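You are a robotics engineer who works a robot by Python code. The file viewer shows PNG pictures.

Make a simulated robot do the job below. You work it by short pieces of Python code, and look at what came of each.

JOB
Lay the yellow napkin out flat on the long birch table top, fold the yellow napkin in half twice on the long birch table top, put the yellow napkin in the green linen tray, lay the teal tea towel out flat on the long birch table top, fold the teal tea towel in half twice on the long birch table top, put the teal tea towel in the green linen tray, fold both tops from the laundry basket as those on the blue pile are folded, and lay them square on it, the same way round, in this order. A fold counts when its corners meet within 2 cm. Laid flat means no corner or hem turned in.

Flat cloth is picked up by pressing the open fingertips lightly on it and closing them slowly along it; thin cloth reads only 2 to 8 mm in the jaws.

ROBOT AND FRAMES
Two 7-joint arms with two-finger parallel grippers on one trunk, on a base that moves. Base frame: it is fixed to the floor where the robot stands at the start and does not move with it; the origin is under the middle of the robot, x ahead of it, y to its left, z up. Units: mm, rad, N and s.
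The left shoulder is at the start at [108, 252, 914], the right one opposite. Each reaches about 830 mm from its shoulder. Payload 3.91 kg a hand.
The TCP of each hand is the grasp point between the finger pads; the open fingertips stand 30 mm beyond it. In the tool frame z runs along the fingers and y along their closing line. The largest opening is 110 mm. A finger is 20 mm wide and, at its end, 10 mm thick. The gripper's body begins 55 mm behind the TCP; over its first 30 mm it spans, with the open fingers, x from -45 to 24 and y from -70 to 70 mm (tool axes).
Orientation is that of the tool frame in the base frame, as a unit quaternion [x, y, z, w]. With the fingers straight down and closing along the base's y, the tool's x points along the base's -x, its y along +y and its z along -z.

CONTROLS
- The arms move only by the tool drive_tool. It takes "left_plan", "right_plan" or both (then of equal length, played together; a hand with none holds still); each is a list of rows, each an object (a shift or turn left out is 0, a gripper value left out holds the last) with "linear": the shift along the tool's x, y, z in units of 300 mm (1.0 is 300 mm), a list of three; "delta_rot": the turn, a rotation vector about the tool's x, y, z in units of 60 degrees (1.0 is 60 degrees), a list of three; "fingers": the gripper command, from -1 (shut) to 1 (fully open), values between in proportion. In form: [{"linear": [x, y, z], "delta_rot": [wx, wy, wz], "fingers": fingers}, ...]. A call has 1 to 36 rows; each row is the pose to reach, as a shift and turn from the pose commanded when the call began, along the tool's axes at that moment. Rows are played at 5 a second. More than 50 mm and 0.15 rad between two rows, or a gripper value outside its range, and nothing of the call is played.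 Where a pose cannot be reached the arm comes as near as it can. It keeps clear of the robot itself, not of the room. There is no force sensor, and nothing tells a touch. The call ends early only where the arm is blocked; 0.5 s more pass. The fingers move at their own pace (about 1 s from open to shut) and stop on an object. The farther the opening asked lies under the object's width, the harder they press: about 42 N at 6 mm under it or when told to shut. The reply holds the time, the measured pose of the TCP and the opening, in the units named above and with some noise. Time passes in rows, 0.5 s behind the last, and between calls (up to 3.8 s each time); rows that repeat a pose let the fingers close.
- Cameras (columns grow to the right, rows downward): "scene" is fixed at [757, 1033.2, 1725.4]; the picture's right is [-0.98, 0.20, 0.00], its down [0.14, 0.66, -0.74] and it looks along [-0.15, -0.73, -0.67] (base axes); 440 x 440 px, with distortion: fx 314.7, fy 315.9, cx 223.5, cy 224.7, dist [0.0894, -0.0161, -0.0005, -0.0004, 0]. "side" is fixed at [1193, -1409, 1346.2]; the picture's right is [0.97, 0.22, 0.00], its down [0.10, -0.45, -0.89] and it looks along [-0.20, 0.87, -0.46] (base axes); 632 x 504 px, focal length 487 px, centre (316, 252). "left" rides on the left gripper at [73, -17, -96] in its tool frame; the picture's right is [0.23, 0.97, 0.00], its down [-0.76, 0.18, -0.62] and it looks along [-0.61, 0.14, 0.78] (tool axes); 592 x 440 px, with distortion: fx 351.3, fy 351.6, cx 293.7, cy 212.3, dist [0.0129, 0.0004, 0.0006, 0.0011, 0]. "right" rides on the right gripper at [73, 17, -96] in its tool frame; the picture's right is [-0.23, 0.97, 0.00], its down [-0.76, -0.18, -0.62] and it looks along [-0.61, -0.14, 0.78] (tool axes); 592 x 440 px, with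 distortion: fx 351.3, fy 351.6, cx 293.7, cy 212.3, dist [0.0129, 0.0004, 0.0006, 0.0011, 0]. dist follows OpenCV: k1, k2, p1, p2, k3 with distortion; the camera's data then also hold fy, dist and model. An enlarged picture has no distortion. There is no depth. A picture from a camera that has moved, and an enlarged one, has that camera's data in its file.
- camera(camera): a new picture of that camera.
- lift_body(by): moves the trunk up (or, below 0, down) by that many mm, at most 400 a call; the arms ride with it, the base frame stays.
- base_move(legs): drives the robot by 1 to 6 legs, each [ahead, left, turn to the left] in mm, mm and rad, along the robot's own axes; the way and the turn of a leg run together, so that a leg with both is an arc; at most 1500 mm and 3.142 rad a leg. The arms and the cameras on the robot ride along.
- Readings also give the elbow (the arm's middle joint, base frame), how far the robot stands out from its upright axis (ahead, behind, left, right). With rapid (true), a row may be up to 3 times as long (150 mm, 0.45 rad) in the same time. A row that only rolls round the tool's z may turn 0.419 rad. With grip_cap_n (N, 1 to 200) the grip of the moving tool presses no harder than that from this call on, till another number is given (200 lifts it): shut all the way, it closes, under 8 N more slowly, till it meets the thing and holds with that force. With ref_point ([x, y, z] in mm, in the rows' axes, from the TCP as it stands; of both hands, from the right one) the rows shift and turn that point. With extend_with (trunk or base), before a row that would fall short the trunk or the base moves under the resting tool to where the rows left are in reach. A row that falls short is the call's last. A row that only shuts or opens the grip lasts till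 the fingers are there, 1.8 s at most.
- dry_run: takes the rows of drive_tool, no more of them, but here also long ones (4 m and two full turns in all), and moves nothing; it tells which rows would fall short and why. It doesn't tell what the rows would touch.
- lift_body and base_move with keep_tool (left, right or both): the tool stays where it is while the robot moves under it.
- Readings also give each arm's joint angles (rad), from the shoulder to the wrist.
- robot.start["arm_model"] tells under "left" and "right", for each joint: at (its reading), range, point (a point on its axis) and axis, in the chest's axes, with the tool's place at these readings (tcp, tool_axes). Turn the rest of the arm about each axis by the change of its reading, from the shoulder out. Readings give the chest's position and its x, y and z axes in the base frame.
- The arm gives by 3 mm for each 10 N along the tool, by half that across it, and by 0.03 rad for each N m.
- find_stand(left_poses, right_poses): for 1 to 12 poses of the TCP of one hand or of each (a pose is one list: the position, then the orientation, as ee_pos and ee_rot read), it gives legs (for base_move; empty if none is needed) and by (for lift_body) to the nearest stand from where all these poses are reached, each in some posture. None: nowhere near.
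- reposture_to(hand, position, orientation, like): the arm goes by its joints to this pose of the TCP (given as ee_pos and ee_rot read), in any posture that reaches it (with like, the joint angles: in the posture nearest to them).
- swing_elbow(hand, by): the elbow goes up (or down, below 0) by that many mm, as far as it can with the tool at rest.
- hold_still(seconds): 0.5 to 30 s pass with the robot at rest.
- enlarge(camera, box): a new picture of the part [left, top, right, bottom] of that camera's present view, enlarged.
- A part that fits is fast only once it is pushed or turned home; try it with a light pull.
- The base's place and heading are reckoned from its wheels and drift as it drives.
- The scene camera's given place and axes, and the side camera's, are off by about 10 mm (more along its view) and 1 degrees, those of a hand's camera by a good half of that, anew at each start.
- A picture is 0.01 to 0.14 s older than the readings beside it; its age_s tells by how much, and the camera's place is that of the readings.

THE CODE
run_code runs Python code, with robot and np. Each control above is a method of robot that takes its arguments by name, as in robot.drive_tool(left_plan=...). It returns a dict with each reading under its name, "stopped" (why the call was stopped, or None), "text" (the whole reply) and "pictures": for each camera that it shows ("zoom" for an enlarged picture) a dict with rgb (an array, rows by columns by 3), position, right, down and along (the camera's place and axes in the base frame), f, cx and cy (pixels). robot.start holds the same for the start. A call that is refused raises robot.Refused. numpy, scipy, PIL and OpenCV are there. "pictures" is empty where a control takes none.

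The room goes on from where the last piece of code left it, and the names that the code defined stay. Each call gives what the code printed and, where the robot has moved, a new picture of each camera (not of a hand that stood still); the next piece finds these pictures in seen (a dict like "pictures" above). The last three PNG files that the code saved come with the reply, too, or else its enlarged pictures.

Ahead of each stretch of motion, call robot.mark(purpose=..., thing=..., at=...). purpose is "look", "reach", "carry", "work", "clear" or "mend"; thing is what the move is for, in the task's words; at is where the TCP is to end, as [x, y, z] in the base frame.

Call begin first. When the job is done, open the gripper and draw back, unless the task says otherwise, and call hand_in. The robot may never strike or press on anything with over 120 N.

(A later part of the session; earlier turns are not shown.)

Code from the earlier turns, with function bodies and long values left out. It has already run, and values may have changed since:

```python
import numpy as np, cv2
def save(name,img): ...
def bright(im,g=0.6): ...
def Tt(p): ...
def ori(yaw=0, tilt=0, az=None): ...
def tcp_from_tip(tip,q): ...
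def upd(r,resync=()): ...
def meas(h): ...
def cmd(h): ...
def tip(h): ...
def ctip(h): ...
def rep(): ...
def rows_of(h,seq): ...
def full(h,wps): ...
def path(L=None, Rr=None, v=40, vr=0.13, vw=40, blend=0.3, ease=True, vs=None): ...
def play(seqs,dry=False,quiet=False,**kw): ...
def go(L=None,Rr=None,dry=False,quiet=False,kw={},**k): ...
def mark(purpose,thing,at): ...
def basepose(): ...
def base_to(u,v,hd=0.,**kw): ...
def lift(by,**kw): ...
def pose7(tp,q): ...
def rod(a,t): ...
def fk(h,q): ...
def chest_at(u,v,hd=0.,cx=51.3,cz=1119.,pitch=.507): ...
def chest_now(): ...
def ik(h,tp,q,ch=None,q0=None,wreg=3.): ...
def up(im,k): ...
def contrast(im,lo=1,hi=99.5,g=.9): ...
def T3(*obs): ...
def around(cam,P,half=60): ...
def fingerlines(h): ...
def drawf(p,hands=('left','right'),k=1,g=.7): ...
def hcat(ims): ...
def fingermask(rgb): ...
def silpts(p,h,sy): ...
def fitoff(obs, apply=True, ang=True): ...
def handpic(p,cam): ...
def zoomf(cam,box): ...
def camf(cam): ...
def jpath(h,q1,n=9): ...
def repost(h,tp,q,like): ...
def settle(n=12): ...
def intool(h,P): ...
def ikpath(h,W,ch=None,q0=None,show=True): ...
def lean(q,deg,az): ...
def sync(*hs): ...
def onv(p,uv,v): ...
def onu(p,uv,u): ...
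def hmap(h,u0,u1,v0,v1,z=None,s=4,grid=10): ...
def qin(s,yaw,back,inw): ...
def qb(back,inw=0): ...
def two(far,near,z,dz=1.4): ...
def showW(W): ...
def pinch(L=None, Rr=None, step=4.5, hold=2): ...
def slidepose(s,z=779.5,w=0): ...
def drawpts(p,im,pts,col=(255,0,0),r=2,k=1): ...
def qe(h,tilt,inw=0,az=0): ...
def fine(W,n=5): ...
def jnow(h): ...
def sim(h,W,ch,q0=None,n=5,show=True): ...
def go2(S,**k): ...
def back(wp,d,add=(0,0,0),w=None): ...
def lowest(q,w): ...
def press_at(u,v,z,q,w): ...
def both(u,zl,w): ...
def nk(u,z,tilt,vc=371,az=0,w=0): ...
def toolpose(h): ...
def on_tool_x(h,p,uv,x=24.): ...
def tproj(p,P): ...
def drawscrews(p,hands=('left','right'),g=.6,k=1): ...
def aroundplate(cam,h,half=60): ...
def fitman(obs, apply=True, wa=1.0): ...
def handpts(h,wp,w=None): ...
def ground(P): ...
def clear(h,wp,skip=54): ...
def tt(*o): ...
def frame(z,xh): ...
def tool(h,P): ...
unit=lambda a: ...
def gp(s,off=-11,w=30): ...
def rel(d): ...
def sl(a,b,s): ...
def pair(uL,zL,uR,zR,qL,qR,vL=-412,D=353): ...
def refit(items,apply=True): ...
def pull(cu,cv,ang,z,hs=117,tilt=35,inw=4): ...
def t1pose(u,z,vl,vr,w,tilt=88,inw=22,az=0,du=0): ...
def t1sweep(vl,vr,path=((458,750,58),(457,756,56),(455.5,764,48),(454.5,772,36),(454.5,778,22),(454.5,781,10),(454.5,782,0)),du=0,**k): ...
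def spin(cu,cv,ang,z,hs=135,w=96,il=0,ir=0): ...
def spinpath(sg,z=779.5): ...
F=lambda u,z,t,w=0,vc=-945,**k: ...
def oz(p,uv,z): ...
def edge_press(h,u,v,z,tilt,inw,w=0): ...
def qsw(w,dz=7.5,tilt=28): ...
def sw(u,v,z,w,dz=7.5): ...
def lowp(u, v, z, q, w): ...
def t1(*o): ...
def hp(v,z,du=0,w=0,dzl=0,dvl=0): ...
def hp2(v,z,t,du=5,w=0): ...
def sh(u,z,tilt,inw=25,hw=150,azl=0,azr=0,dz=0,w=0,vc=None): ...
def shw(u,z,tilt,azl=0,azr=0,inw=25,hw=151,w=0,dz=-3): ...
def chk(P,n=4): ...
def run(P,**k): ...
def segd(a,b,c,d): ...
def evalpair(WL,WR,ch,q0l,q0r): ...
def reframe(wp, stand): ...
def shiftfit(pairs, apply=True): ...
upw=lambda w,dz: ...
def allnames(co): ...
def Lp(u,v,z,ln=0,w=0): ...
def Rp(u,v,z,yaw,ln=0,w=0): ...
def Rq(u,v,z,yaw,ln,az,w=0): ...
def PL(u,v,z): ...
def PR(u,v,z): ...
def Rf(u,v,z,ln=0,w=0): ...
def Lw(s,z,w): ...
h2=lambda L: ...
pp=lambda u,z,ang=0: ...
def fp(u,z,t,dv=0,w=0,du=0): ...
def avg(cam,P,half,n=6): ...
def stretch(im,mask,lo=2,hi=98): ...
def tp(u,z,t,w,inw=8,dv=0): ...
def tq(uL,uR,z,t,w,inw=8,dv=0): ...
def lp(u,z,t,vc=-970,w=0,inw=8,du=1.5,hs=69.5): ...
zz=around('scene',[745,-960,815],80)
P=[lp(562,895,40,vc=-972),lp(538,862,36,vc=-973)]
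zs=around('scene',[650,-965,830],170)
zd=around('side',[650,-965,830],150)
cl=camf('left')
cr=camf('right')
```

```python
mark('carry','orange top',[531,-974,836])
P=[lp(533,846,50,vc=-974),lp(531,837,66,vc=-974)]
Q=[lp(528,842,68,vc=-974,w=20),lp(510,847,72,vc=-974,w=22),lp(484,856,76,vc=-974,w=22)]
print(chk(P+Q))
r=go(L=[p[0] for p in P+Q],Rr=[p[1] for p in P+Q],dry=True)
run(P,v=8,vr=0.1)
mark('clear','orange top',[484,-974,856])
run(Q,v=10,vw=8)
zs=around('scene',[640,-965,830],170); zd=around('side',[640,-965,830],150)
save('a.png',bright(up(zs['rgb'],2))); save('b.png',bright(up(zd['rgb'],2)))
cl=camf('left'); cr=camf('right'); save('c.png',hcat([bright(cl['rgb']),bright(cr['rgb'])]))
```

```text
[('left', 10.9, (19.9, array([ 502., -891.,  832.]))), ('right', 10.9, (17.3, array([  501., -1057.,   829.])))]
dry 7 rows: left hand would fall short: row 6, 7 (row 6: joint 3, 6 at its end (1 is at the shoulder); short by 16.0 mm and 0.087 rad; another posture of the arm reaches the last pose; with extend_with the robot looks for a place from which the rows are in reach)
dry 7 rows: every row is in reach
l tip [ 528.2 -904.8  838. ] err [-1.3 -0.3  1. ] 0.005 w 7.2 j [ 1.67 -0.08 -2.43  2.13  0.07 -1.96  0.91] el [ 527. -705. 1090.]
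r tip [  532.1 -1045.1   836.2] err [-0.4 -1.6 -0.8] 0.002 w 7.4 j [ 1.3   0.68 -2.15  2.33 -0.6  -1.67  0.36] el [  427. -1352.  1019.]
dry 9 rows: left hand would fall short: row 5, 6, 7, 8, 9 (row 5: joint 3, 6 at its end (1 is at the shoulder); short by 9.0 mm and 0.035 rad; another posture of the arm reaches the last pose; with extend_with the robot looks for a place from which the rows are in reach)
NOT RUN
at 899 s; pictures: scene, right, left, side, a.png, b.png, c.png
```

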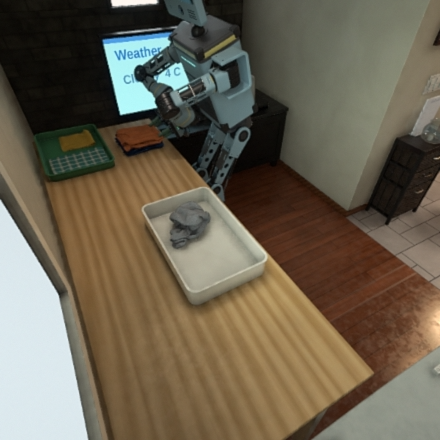

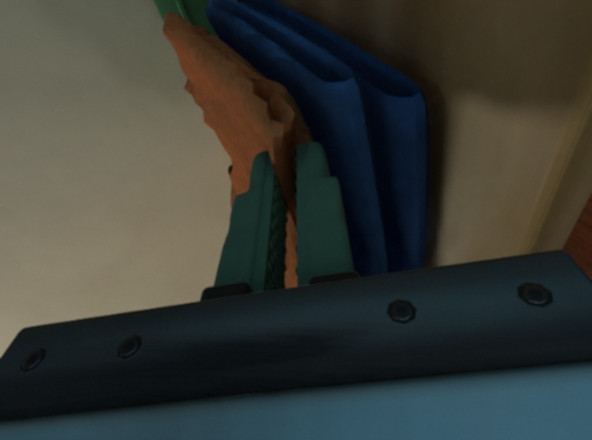

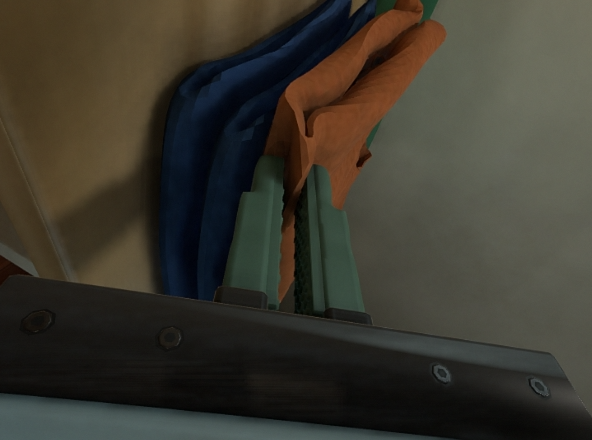

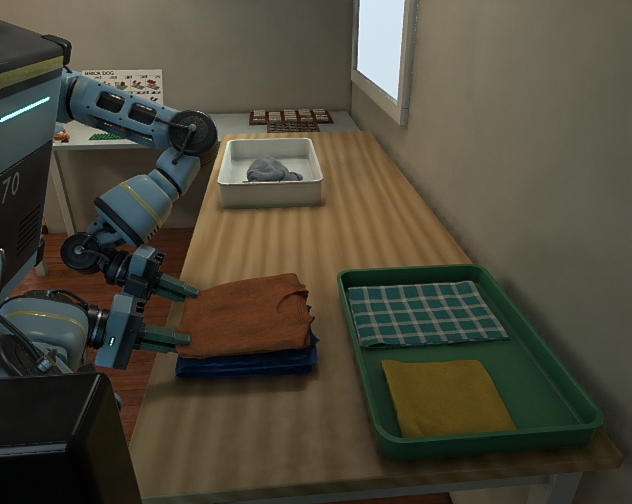

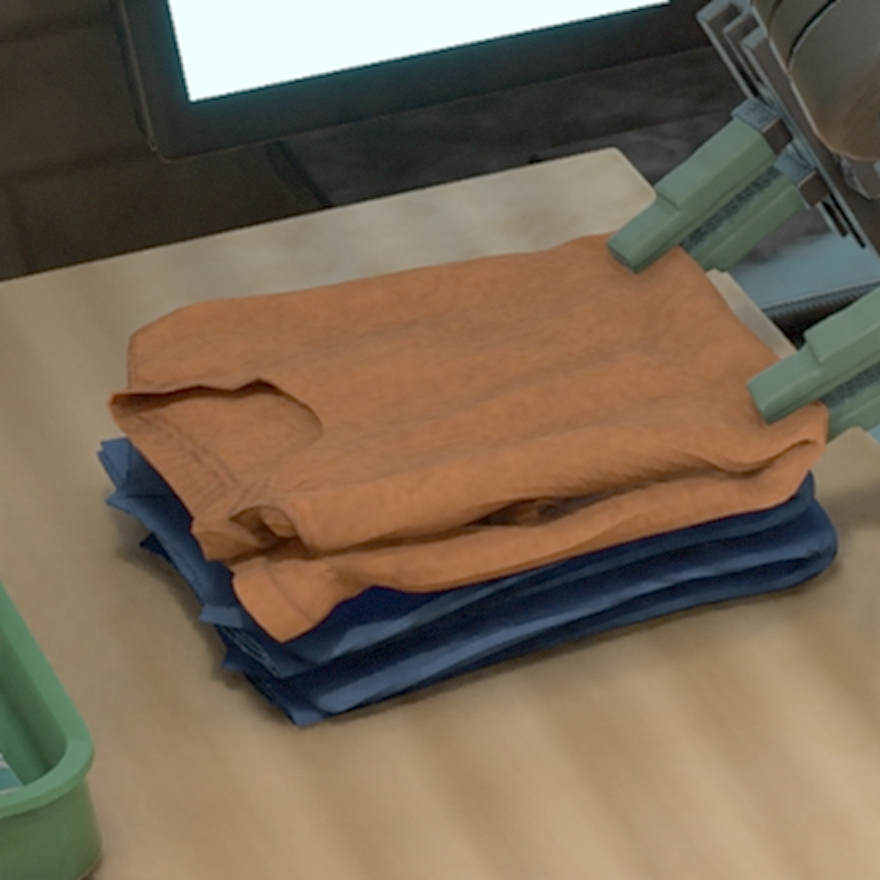

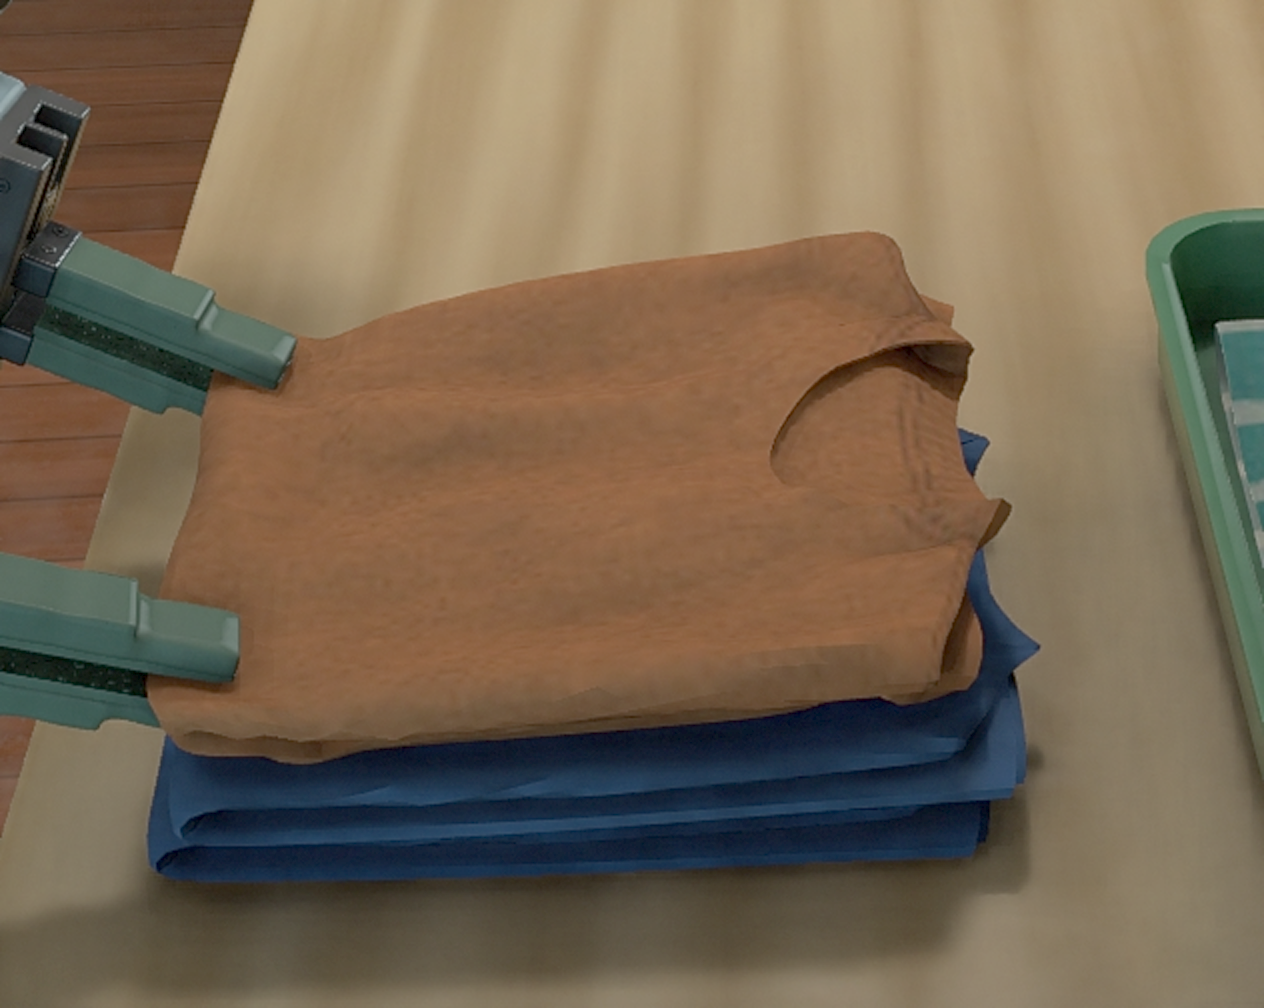

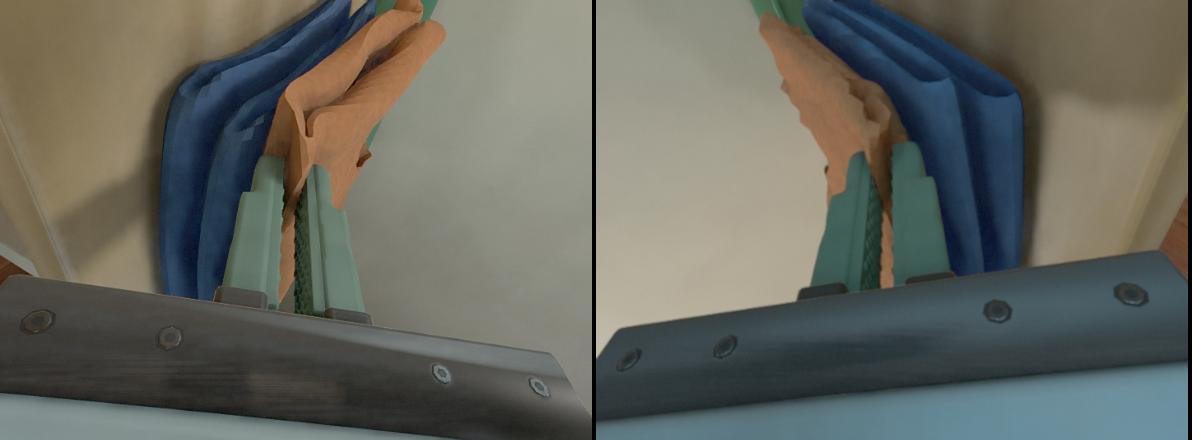

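```python
def lp2(u,z,tl,tr,il,ir,w,vc=-974,hs=69.5):
    return ((np.array([u-1.5,vc+hs,z]),qe('left',tl,il),w),(np.array([u+1.5,vc-hs,z]),qe('right',tr,ir),w))
Q=[lp2(535,838,66,66,9,8,0),lp2(532,843,66,68,12,8,21),lp2(512,849,66,72,20,8,22,hs=73),lp2(486,858,64,75,28,8,22,hs=80)]
mark('clear','orange top',[486,-974,858])
run(Q,v=10,vw=8)
zs=around('scene',[640,-965,830],170); zd=around('side',[640,-965,830],150)
save('a.png',bright(up(zs['rgb'],2))); save('b.png',bright(up(zd['rgb'],2)))
cl=camf('left'); cr=camf('right'); save('c.png',hcat([bright(cl['rgb']),bright(cr['rgb'])]))
```

```text
dry 10 rows: every row is in reach
l tip [ 484.9 -893.3  857.4] err [ 0.4  0.6 -0.4] 0.006 w 21.2 j [ 1.62  0.22 -2.48  2.36 -0.44 -1.76  0.71] el [ 519. -604. 1073.]
r tip [  486.2 -1056.2   857. ] err [-1.3 -2.2 -1. ] 0.002 w 21.8 j [ 1.02  0.76 -2.05  2.37 -0.98 -1.7   0.21] el [  360. -1373.   984.]
at 901 s; pictures: scene, right, left, side, a.png, b.png, c.png
```

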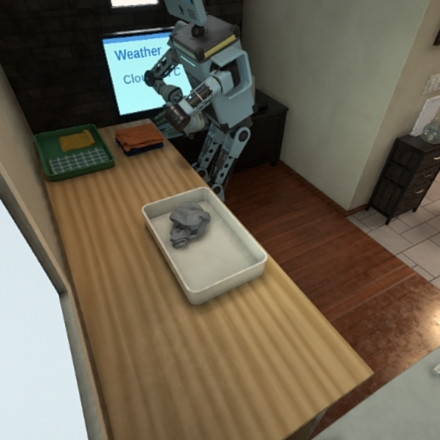

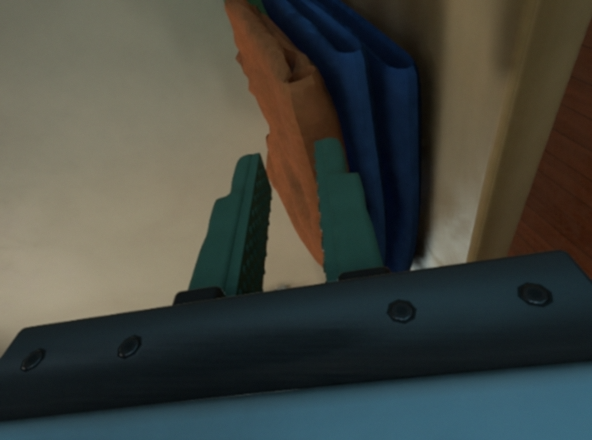

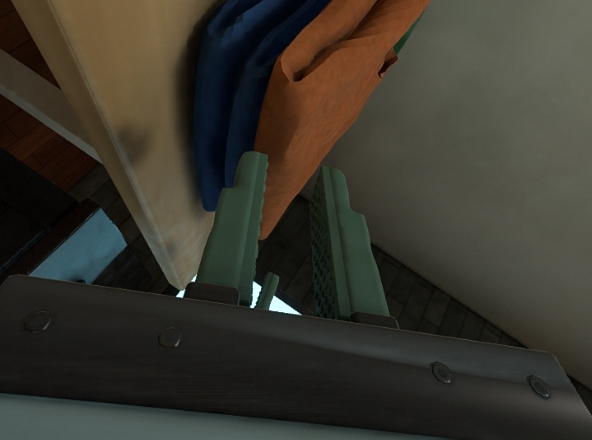

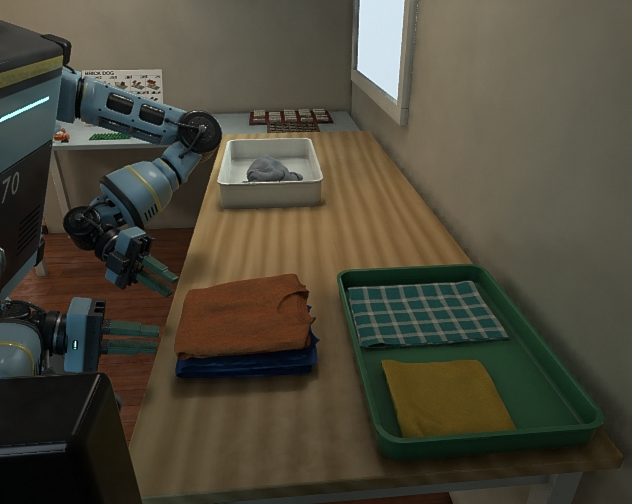

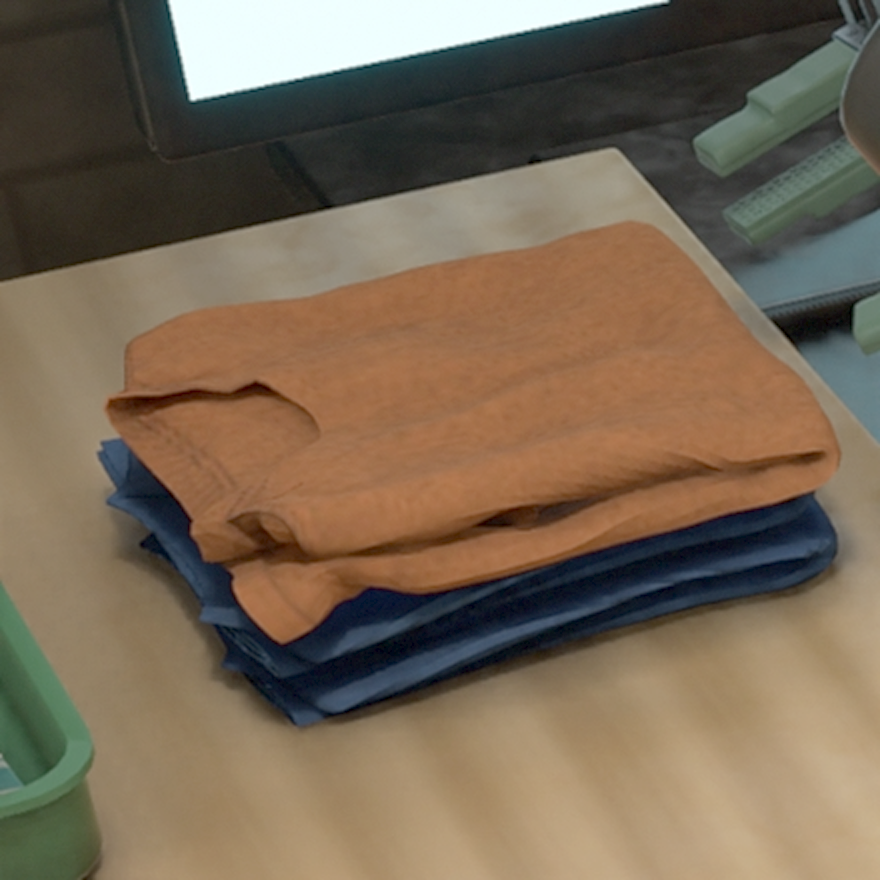

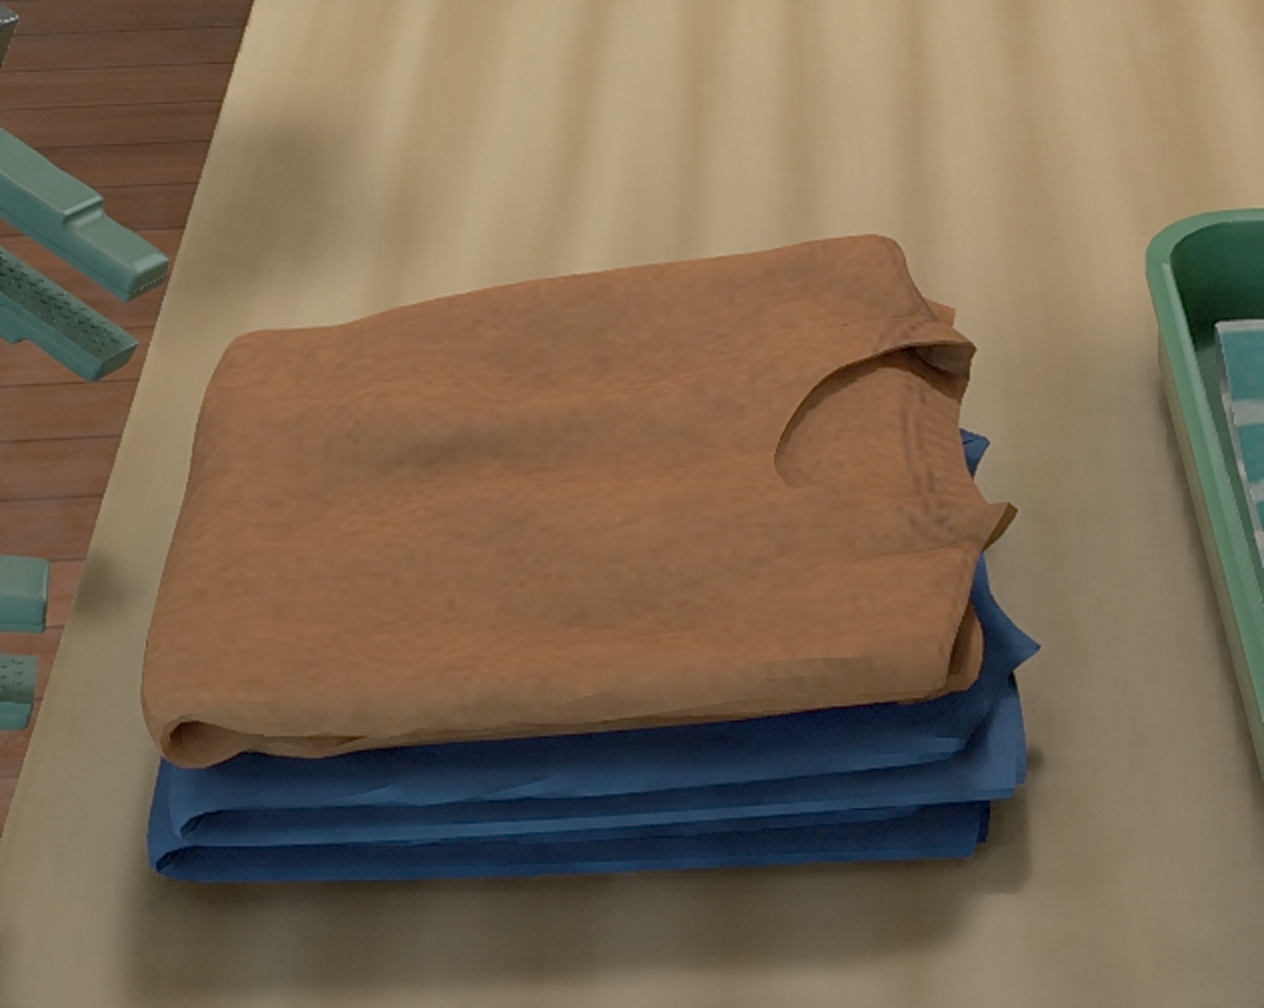

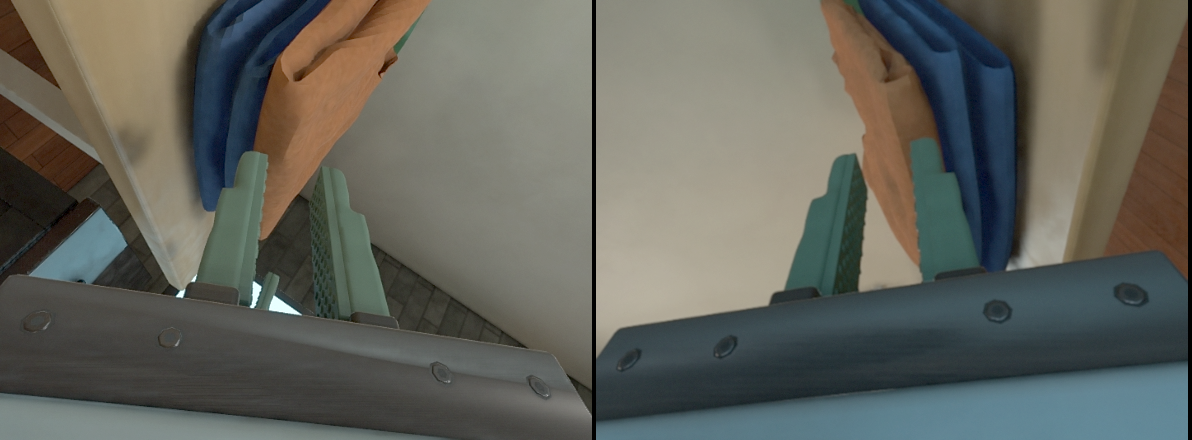

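```python
print('collarR',tt((zs,108,400),(zd,1017,508)),'collarL',tt((zs,192,526),(zd,975,347)))
print('shR',tt((zs,126,350),(zd,945,688)),'shL',tt((zs,280,518),(zd,900,246)))
print('hemL top',tt((zs,232,571),(zd,955,308)))
print('neck',tt((zs,320,432),(zd,776,462)))
print('nose',oz(zd,(142/2,690/2),833),oz(zd,(210/2,385/2),830))
a=avg('scene',[735,-930,830],42,5); b=avg('side',[730,-1030,830],55,5)
save('a.png',bright(up(a['rgb'].astype(np.uint8),2),0.45)); save('b.png',bright(up(b['rgb'].astype(np.uint8),2),0.45))
```

```text
collarR (array([  750. , -1009.8,   852.8]), array([0.8, 0.8])) collarL (array([ 746.7, -913.5,  846.5]), array([0., 0.]))
shR (array([  726.6, -1072.4,   839.9]), array([1., 1.])) shL (array([ 724.2, -874.7,  862. ]), array([1.5, 1.5]))
hemL top (array([ 742.3, -882.6,  842.2]), array([0.3, 0.3]))
neck (array([ 683.2, -966.3,  843.2]), array([0.1, 0.1]))
nose [  510.  -1043.7   833. ] [ 505.5 -886.7  830. ]
at 901 s; pictures: a.png, b.png
```

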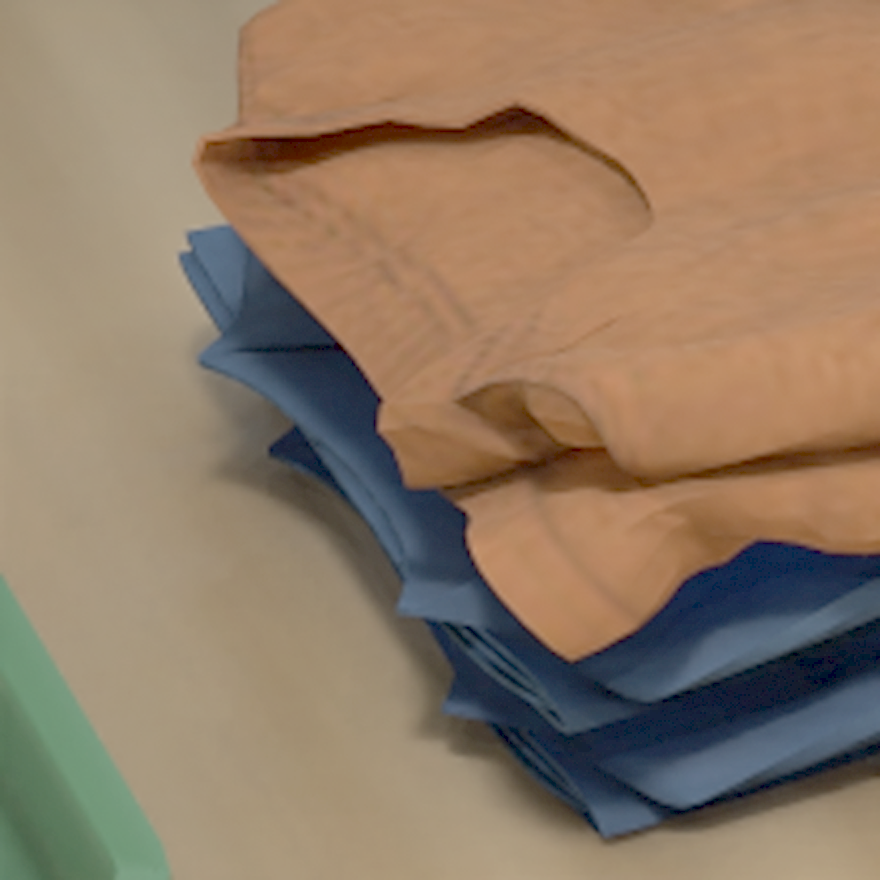

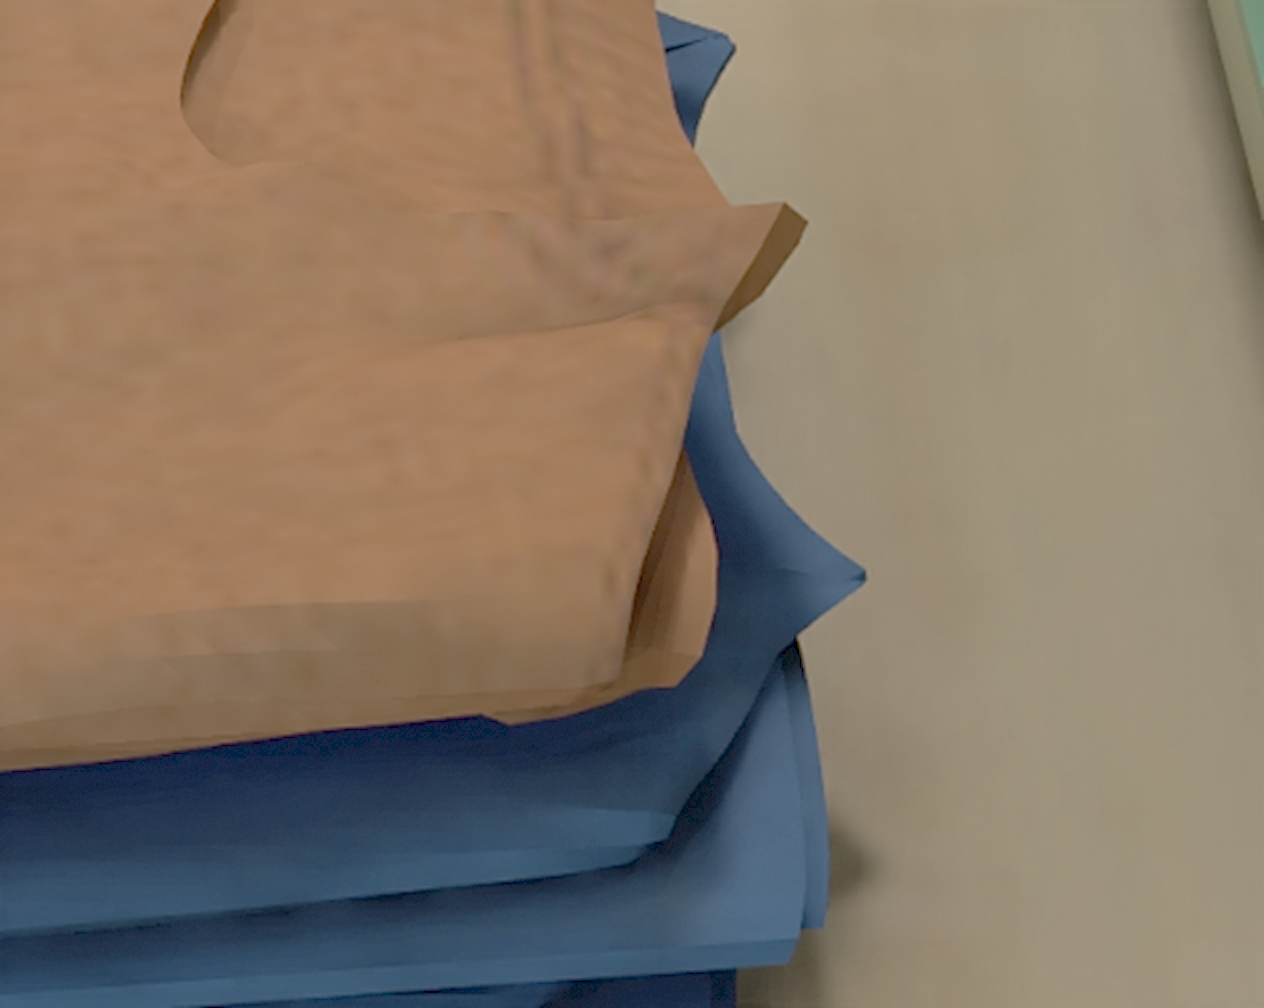

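```python
def pat(zl,zr,u=678,w=70,t=-6,vl=-889,vr=-1056):
    return ((np.array([u,vl,zl]),qe('left',t,5),w),(np.array([u,vr,zr]),qe('right',t,5),w))
mark('work','orange top',[678,-972,826])
P=[lp2(510,895,52,58,22,8,30,hs=82),lp2(610,915,20,22,12,6,55,hs=83),pat(885,875)]
print(chk(P))
run(P,v=34)
P=[pat(824,828)]
go(L=[p[0] for p in P],Rr=[p[1] for p in P],v=10)
zs=around('scene',[640,-965,830],170); zd=around('side',[640,-965,830],150)
save('a.png',bright(up(zs['rgb'],2))); save('b.png',bright(up(zd['rgb'],2)))
cl=camf('left'); cr=camf('right'); save('c.png',hcat([bright(cl['rgb']),bright(cr['rgb'])]))
```

```text
[('left', 63.0, (78.0, array([ 465., -873.,  858.]))), ('right', 57.4, (75.5, array([  465., -1068.,   856.])))]
dry 12 rows: right hand would fall short: row 2, 3, 4, 5, 6, 7, 8, 9, 10 (row 2: joint 4 at its end (1 is at the shoulder); short by 5.0 mm and 0.035 rad; another posture of the arm reaches the last pose; with extend_with the robot looks for a place from which the rows are in reach)
NOT RUN
l tip [ 673.5 -892.7  833.9] err [-5.  -3.4  9.9] 0.019 w 67.9 j [ 1.87  0.17 -1.98  1.29  1.79 -1.12 -0.52] el [ 542. -630. 1169.]
r tip [  675.7 -1058.6   831.4] err [-2.5 -2.6  3.4] 0.007 w 69.2 j [ 1.57  0.52 -1.49  1.46  1.42 -1.43 -0.64] el [  499. -1304.  1095.]
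at 906 s; pictures: scene, right, left, side, a.png, b.png, c.png
```

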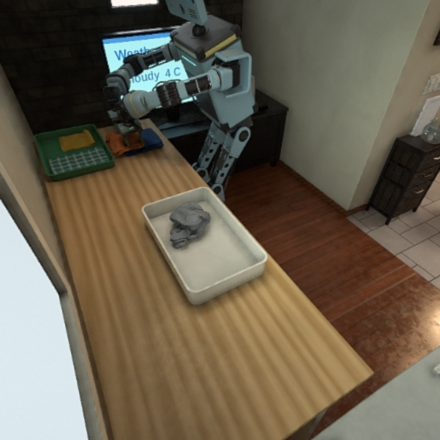

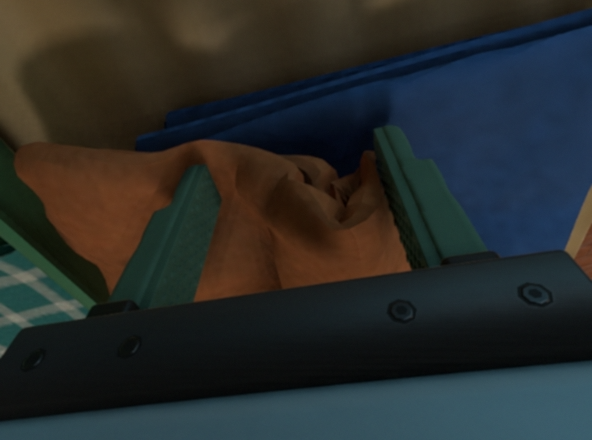

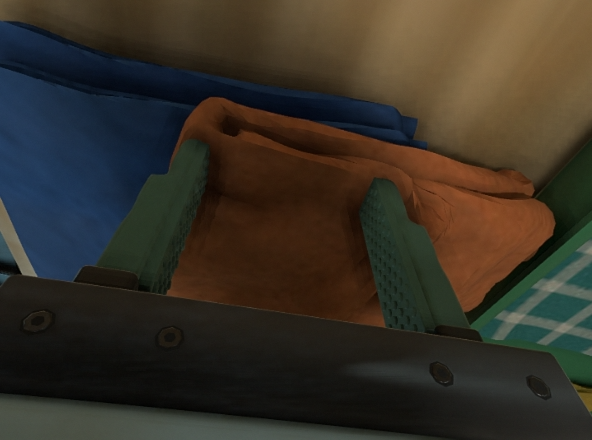

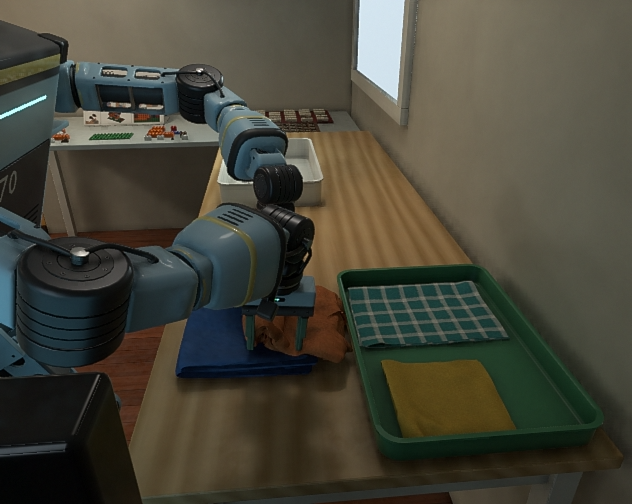

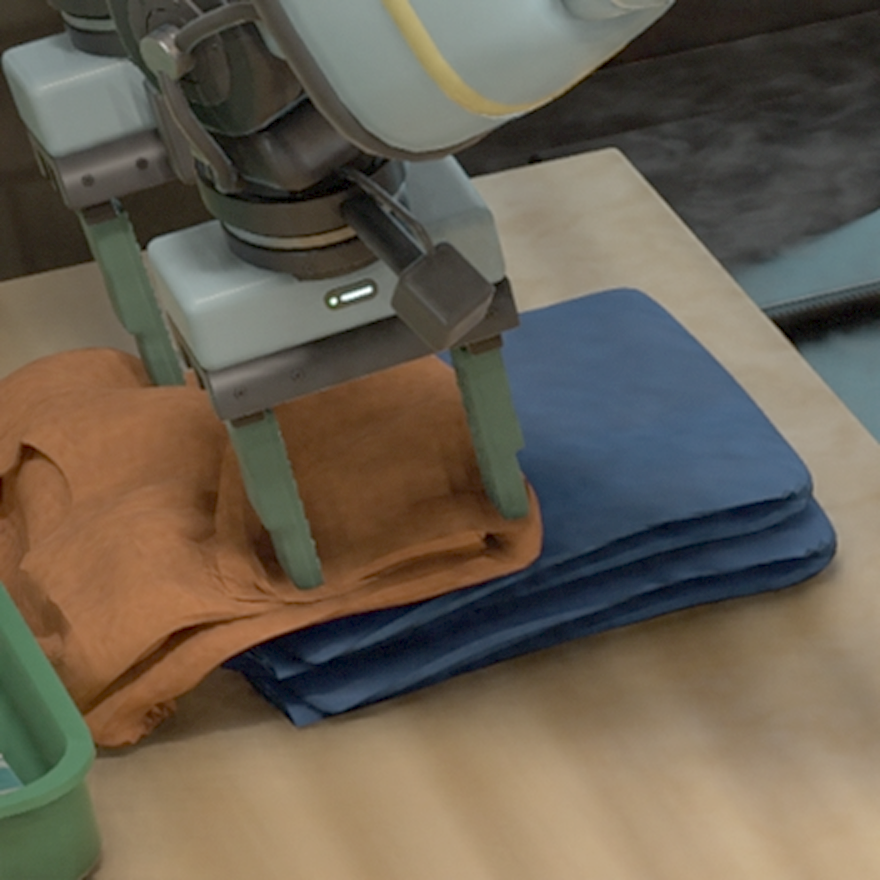

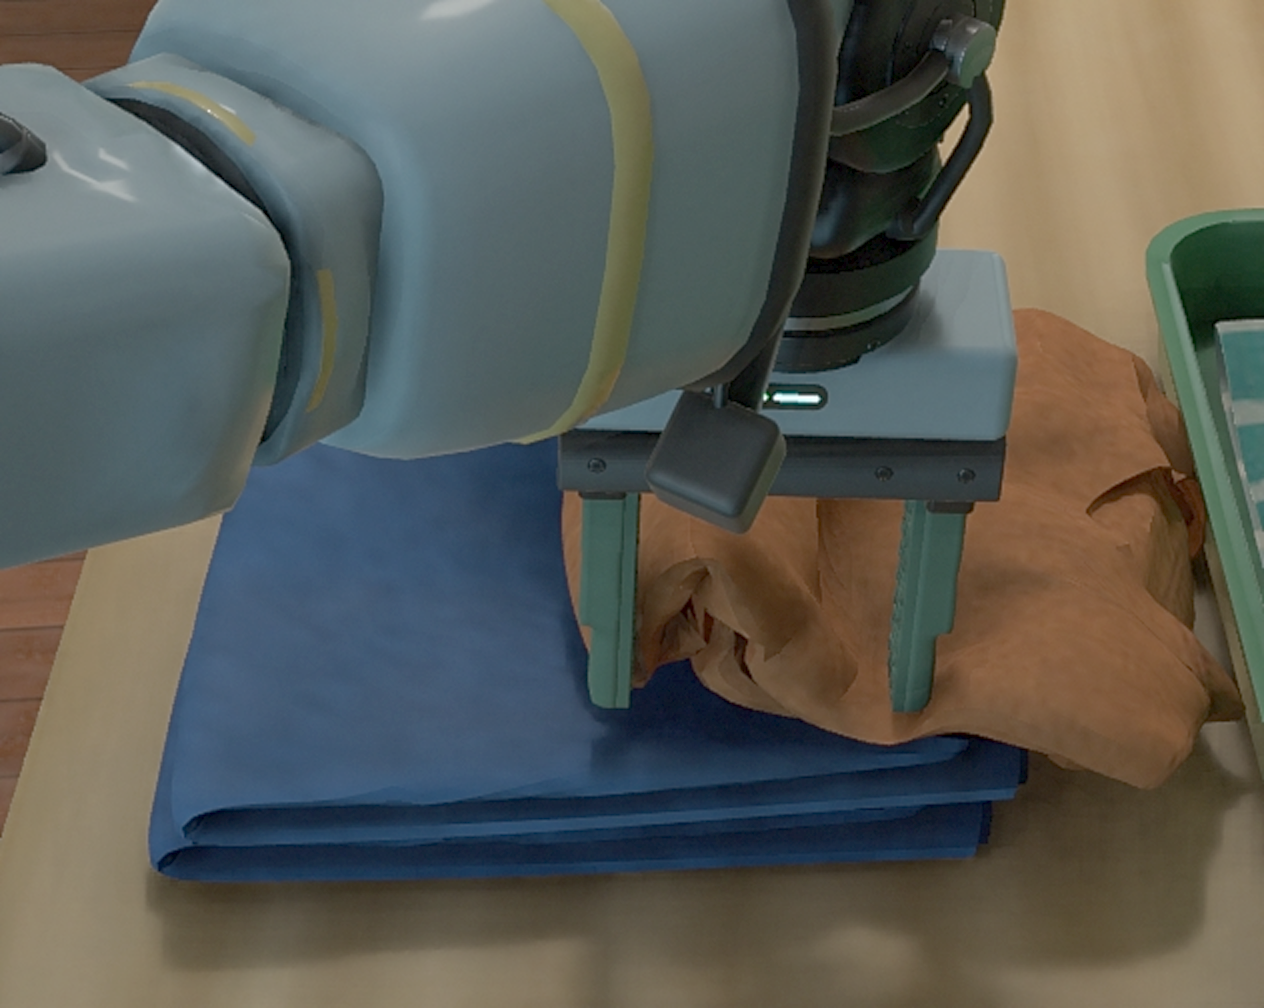

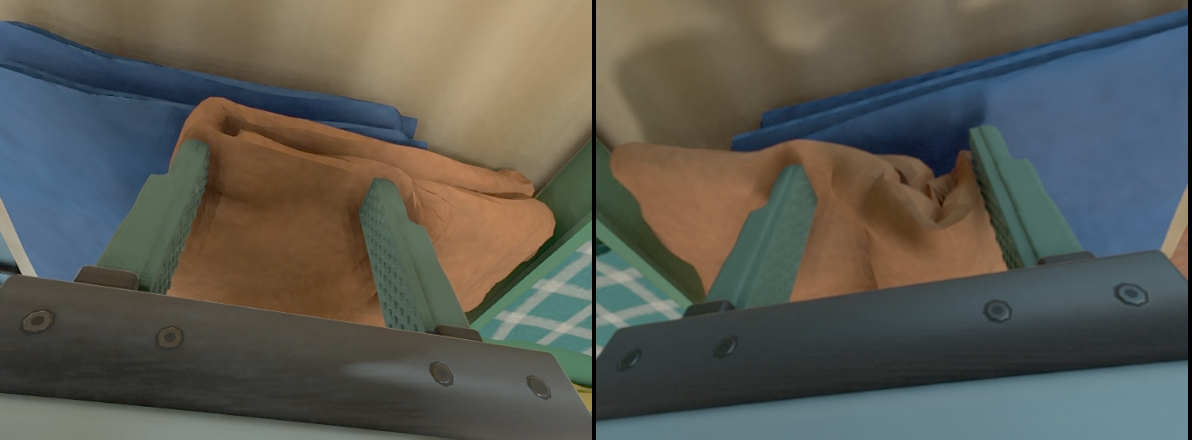

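```python
def run(P,**k):
    L=[p[0] for p in P if p[0] is not None] or None
    Rr=[p[1] for p in P if p[1] is not None] or None
    r=go(L=L,Rr=Rr,dry=True,**{a:b for a,b in k.items() if a!='quiet'})
    if 'every row' not in r['text']: raise RuntimeError('dry run falls short; nothing moved')
    r=go(L=L,Rr=Rr,**k)
    if r.get('stopped'): raise RuntimeError('stopped: %s'%r['stopped'])
    return r
mark('mend','orange top',[660,-972,885])
run([pat(850,852,u=676),pat(890,890,u=664,t=0)],v=16)
zs=around('scene',[690,-965,820],170); zd=around('side',[690,-965,820],150)
save('a.png',bright(up(zs['rgb'],2))); save('b.png',bright(up(zd['rgb'],2)))
cl=camf('left'); cr=camf('right'); save('c.png',hcat([bright(cl['rgb']),bright(cr['rgb'])]))
```

```text
dry 6 rows: every row is in reach
l tip [ 664.9 -889.6  892.1] err [ 0.8 -0.6  2.1] 0.003 w 69.4 j [ 2.03  0.24 -1.98  1.52  1.74 -1.11 -0.34] el [ 540. -610. 1219.]
r tip [  663.5 -1056.7   889.2] err [-0.5 -0.8 -0.8] 0.005 w 69.6 j [ 1.66  0.62 -1.47  1.7   1.39 -1.47 -0.5 ] el [  494. -1333.  1121.]
at 909 s; pictures: scene, right, left, side, a.png, b.png, c.png
```

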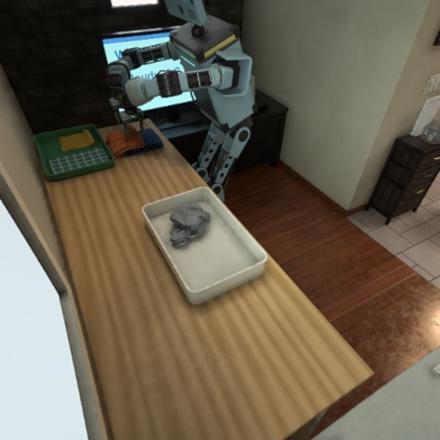

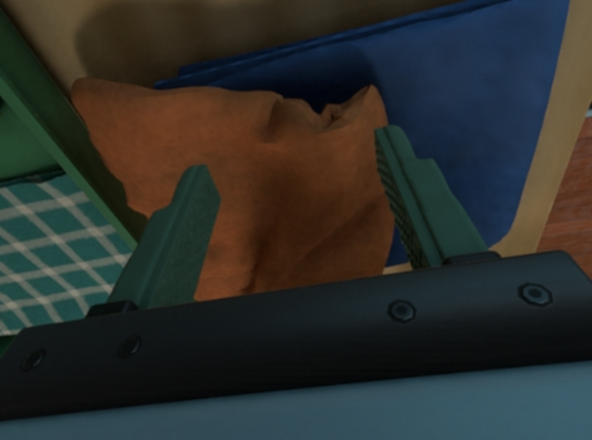

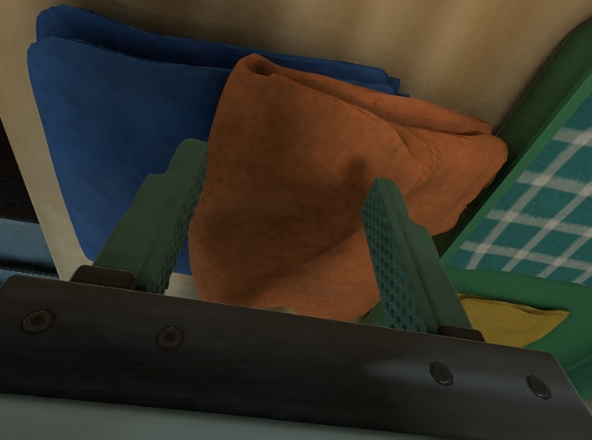

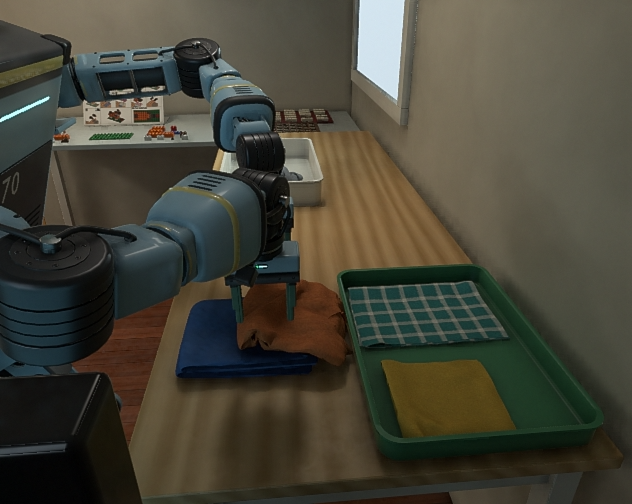

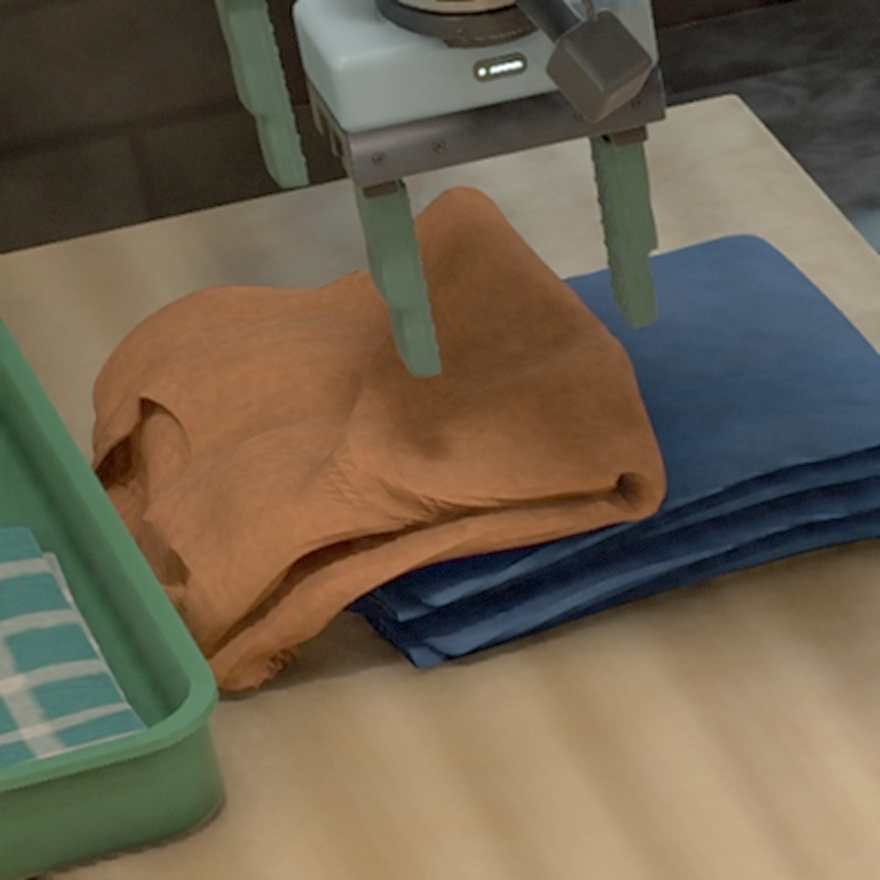

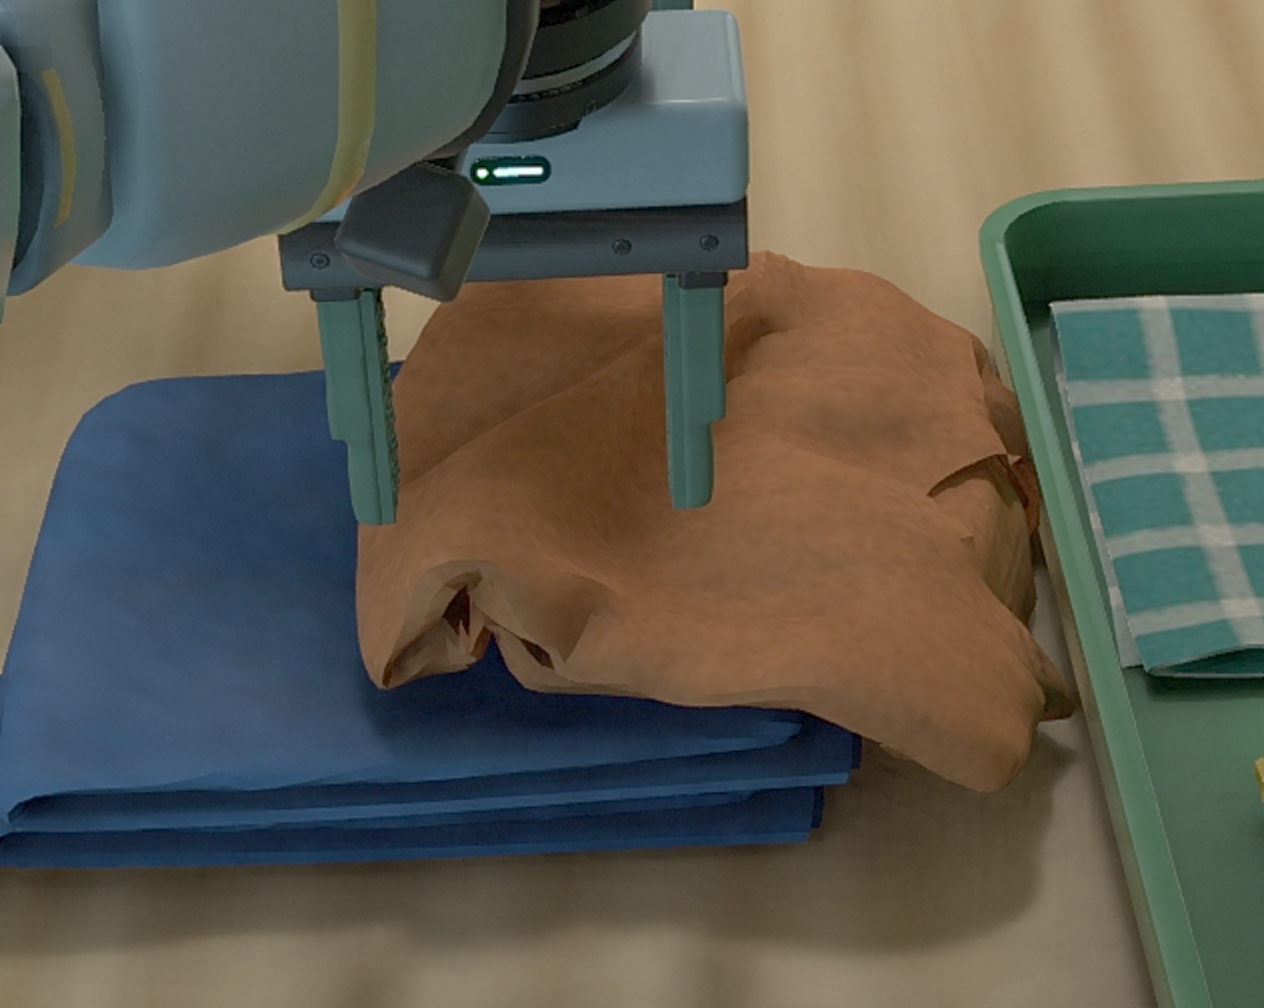

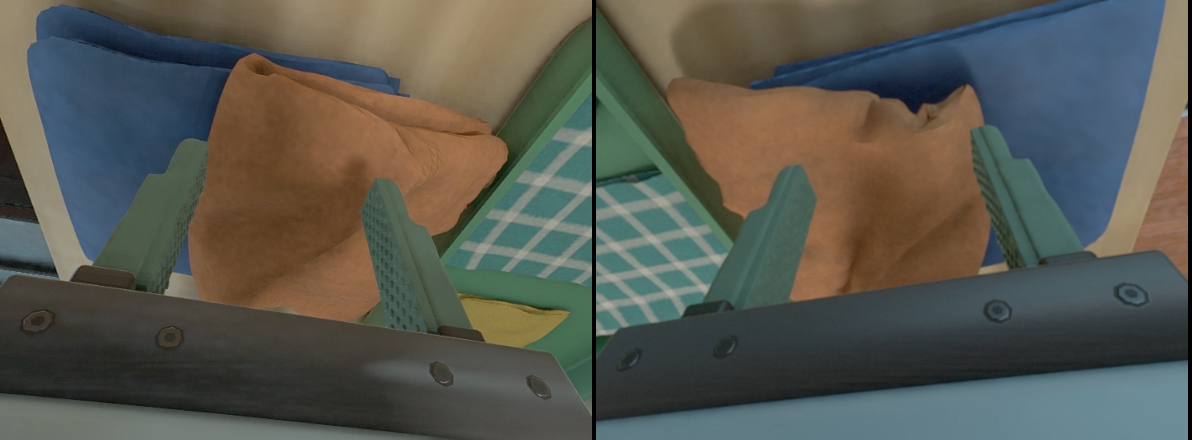

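```python
print('R corner',tt((zd,385,686),(cr,372*2,87*2)))
print('hump top',tt((zd,478,572),(zs,460,188)))
print('L corner hole',tt((zs,628,488),(cl,257*2,66*2)))
print('nose (left cam, z830)',[oz(cl,p,830) for p in ((228,75),(211,125),(190,230))])
print('nose (right cam, z830)',[oz(cr,p,830) for p in ((383,100),(393,225),(385,270))])
print('nose (side)',[oz(zd,(x/2,y/2),830) for x,y in ((360,640),(358,540),(400,370))])
print('nose (scene)',[oz(zs,(x/2,y/2),835) for x,y in ((664,480),(630,360),(570,285))])
save('a.png',bright(up(cl['rgb'],2))); save('b.png',bright(up(cr['rgb'],2)))
```

```text
R corner (array([  619.8, -1056.9,   831.3]), array([1.7, 1.7]))
hump top (array([  645.3, -1059.2,   869.3]), array([3.4, 3.4]))
L corner hole (array([ 644.4, -866.9,  834.7]), array([1.3, 1.3]))
nose (left cam, z830) [array([ 629.2, -876.5,  830. ]), array([ 622.6, -907.7,  830. ]), array([ 613.4, -999.4,  830. ])]
nose (right cam, z830) [array([  612.5, -1047.1,   830. ]), array([ 610.5, -945.9,  830. ]), array([ 619. , -891.8,  830. ])]
nose (side) [array([  613.9, -1035.4,   830. ]), array([ 611.1, -989. ,  830. ]), array([ 619.8, -900.3,  830. ])]
nose (scene) [array([ 632.2, -865.9,  835. ]), array([ 612.9, -960.2,  835. ]), array([  613.5, -1030.1,   835. ])]
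at 909 s; pictures: a.png, b.png
```

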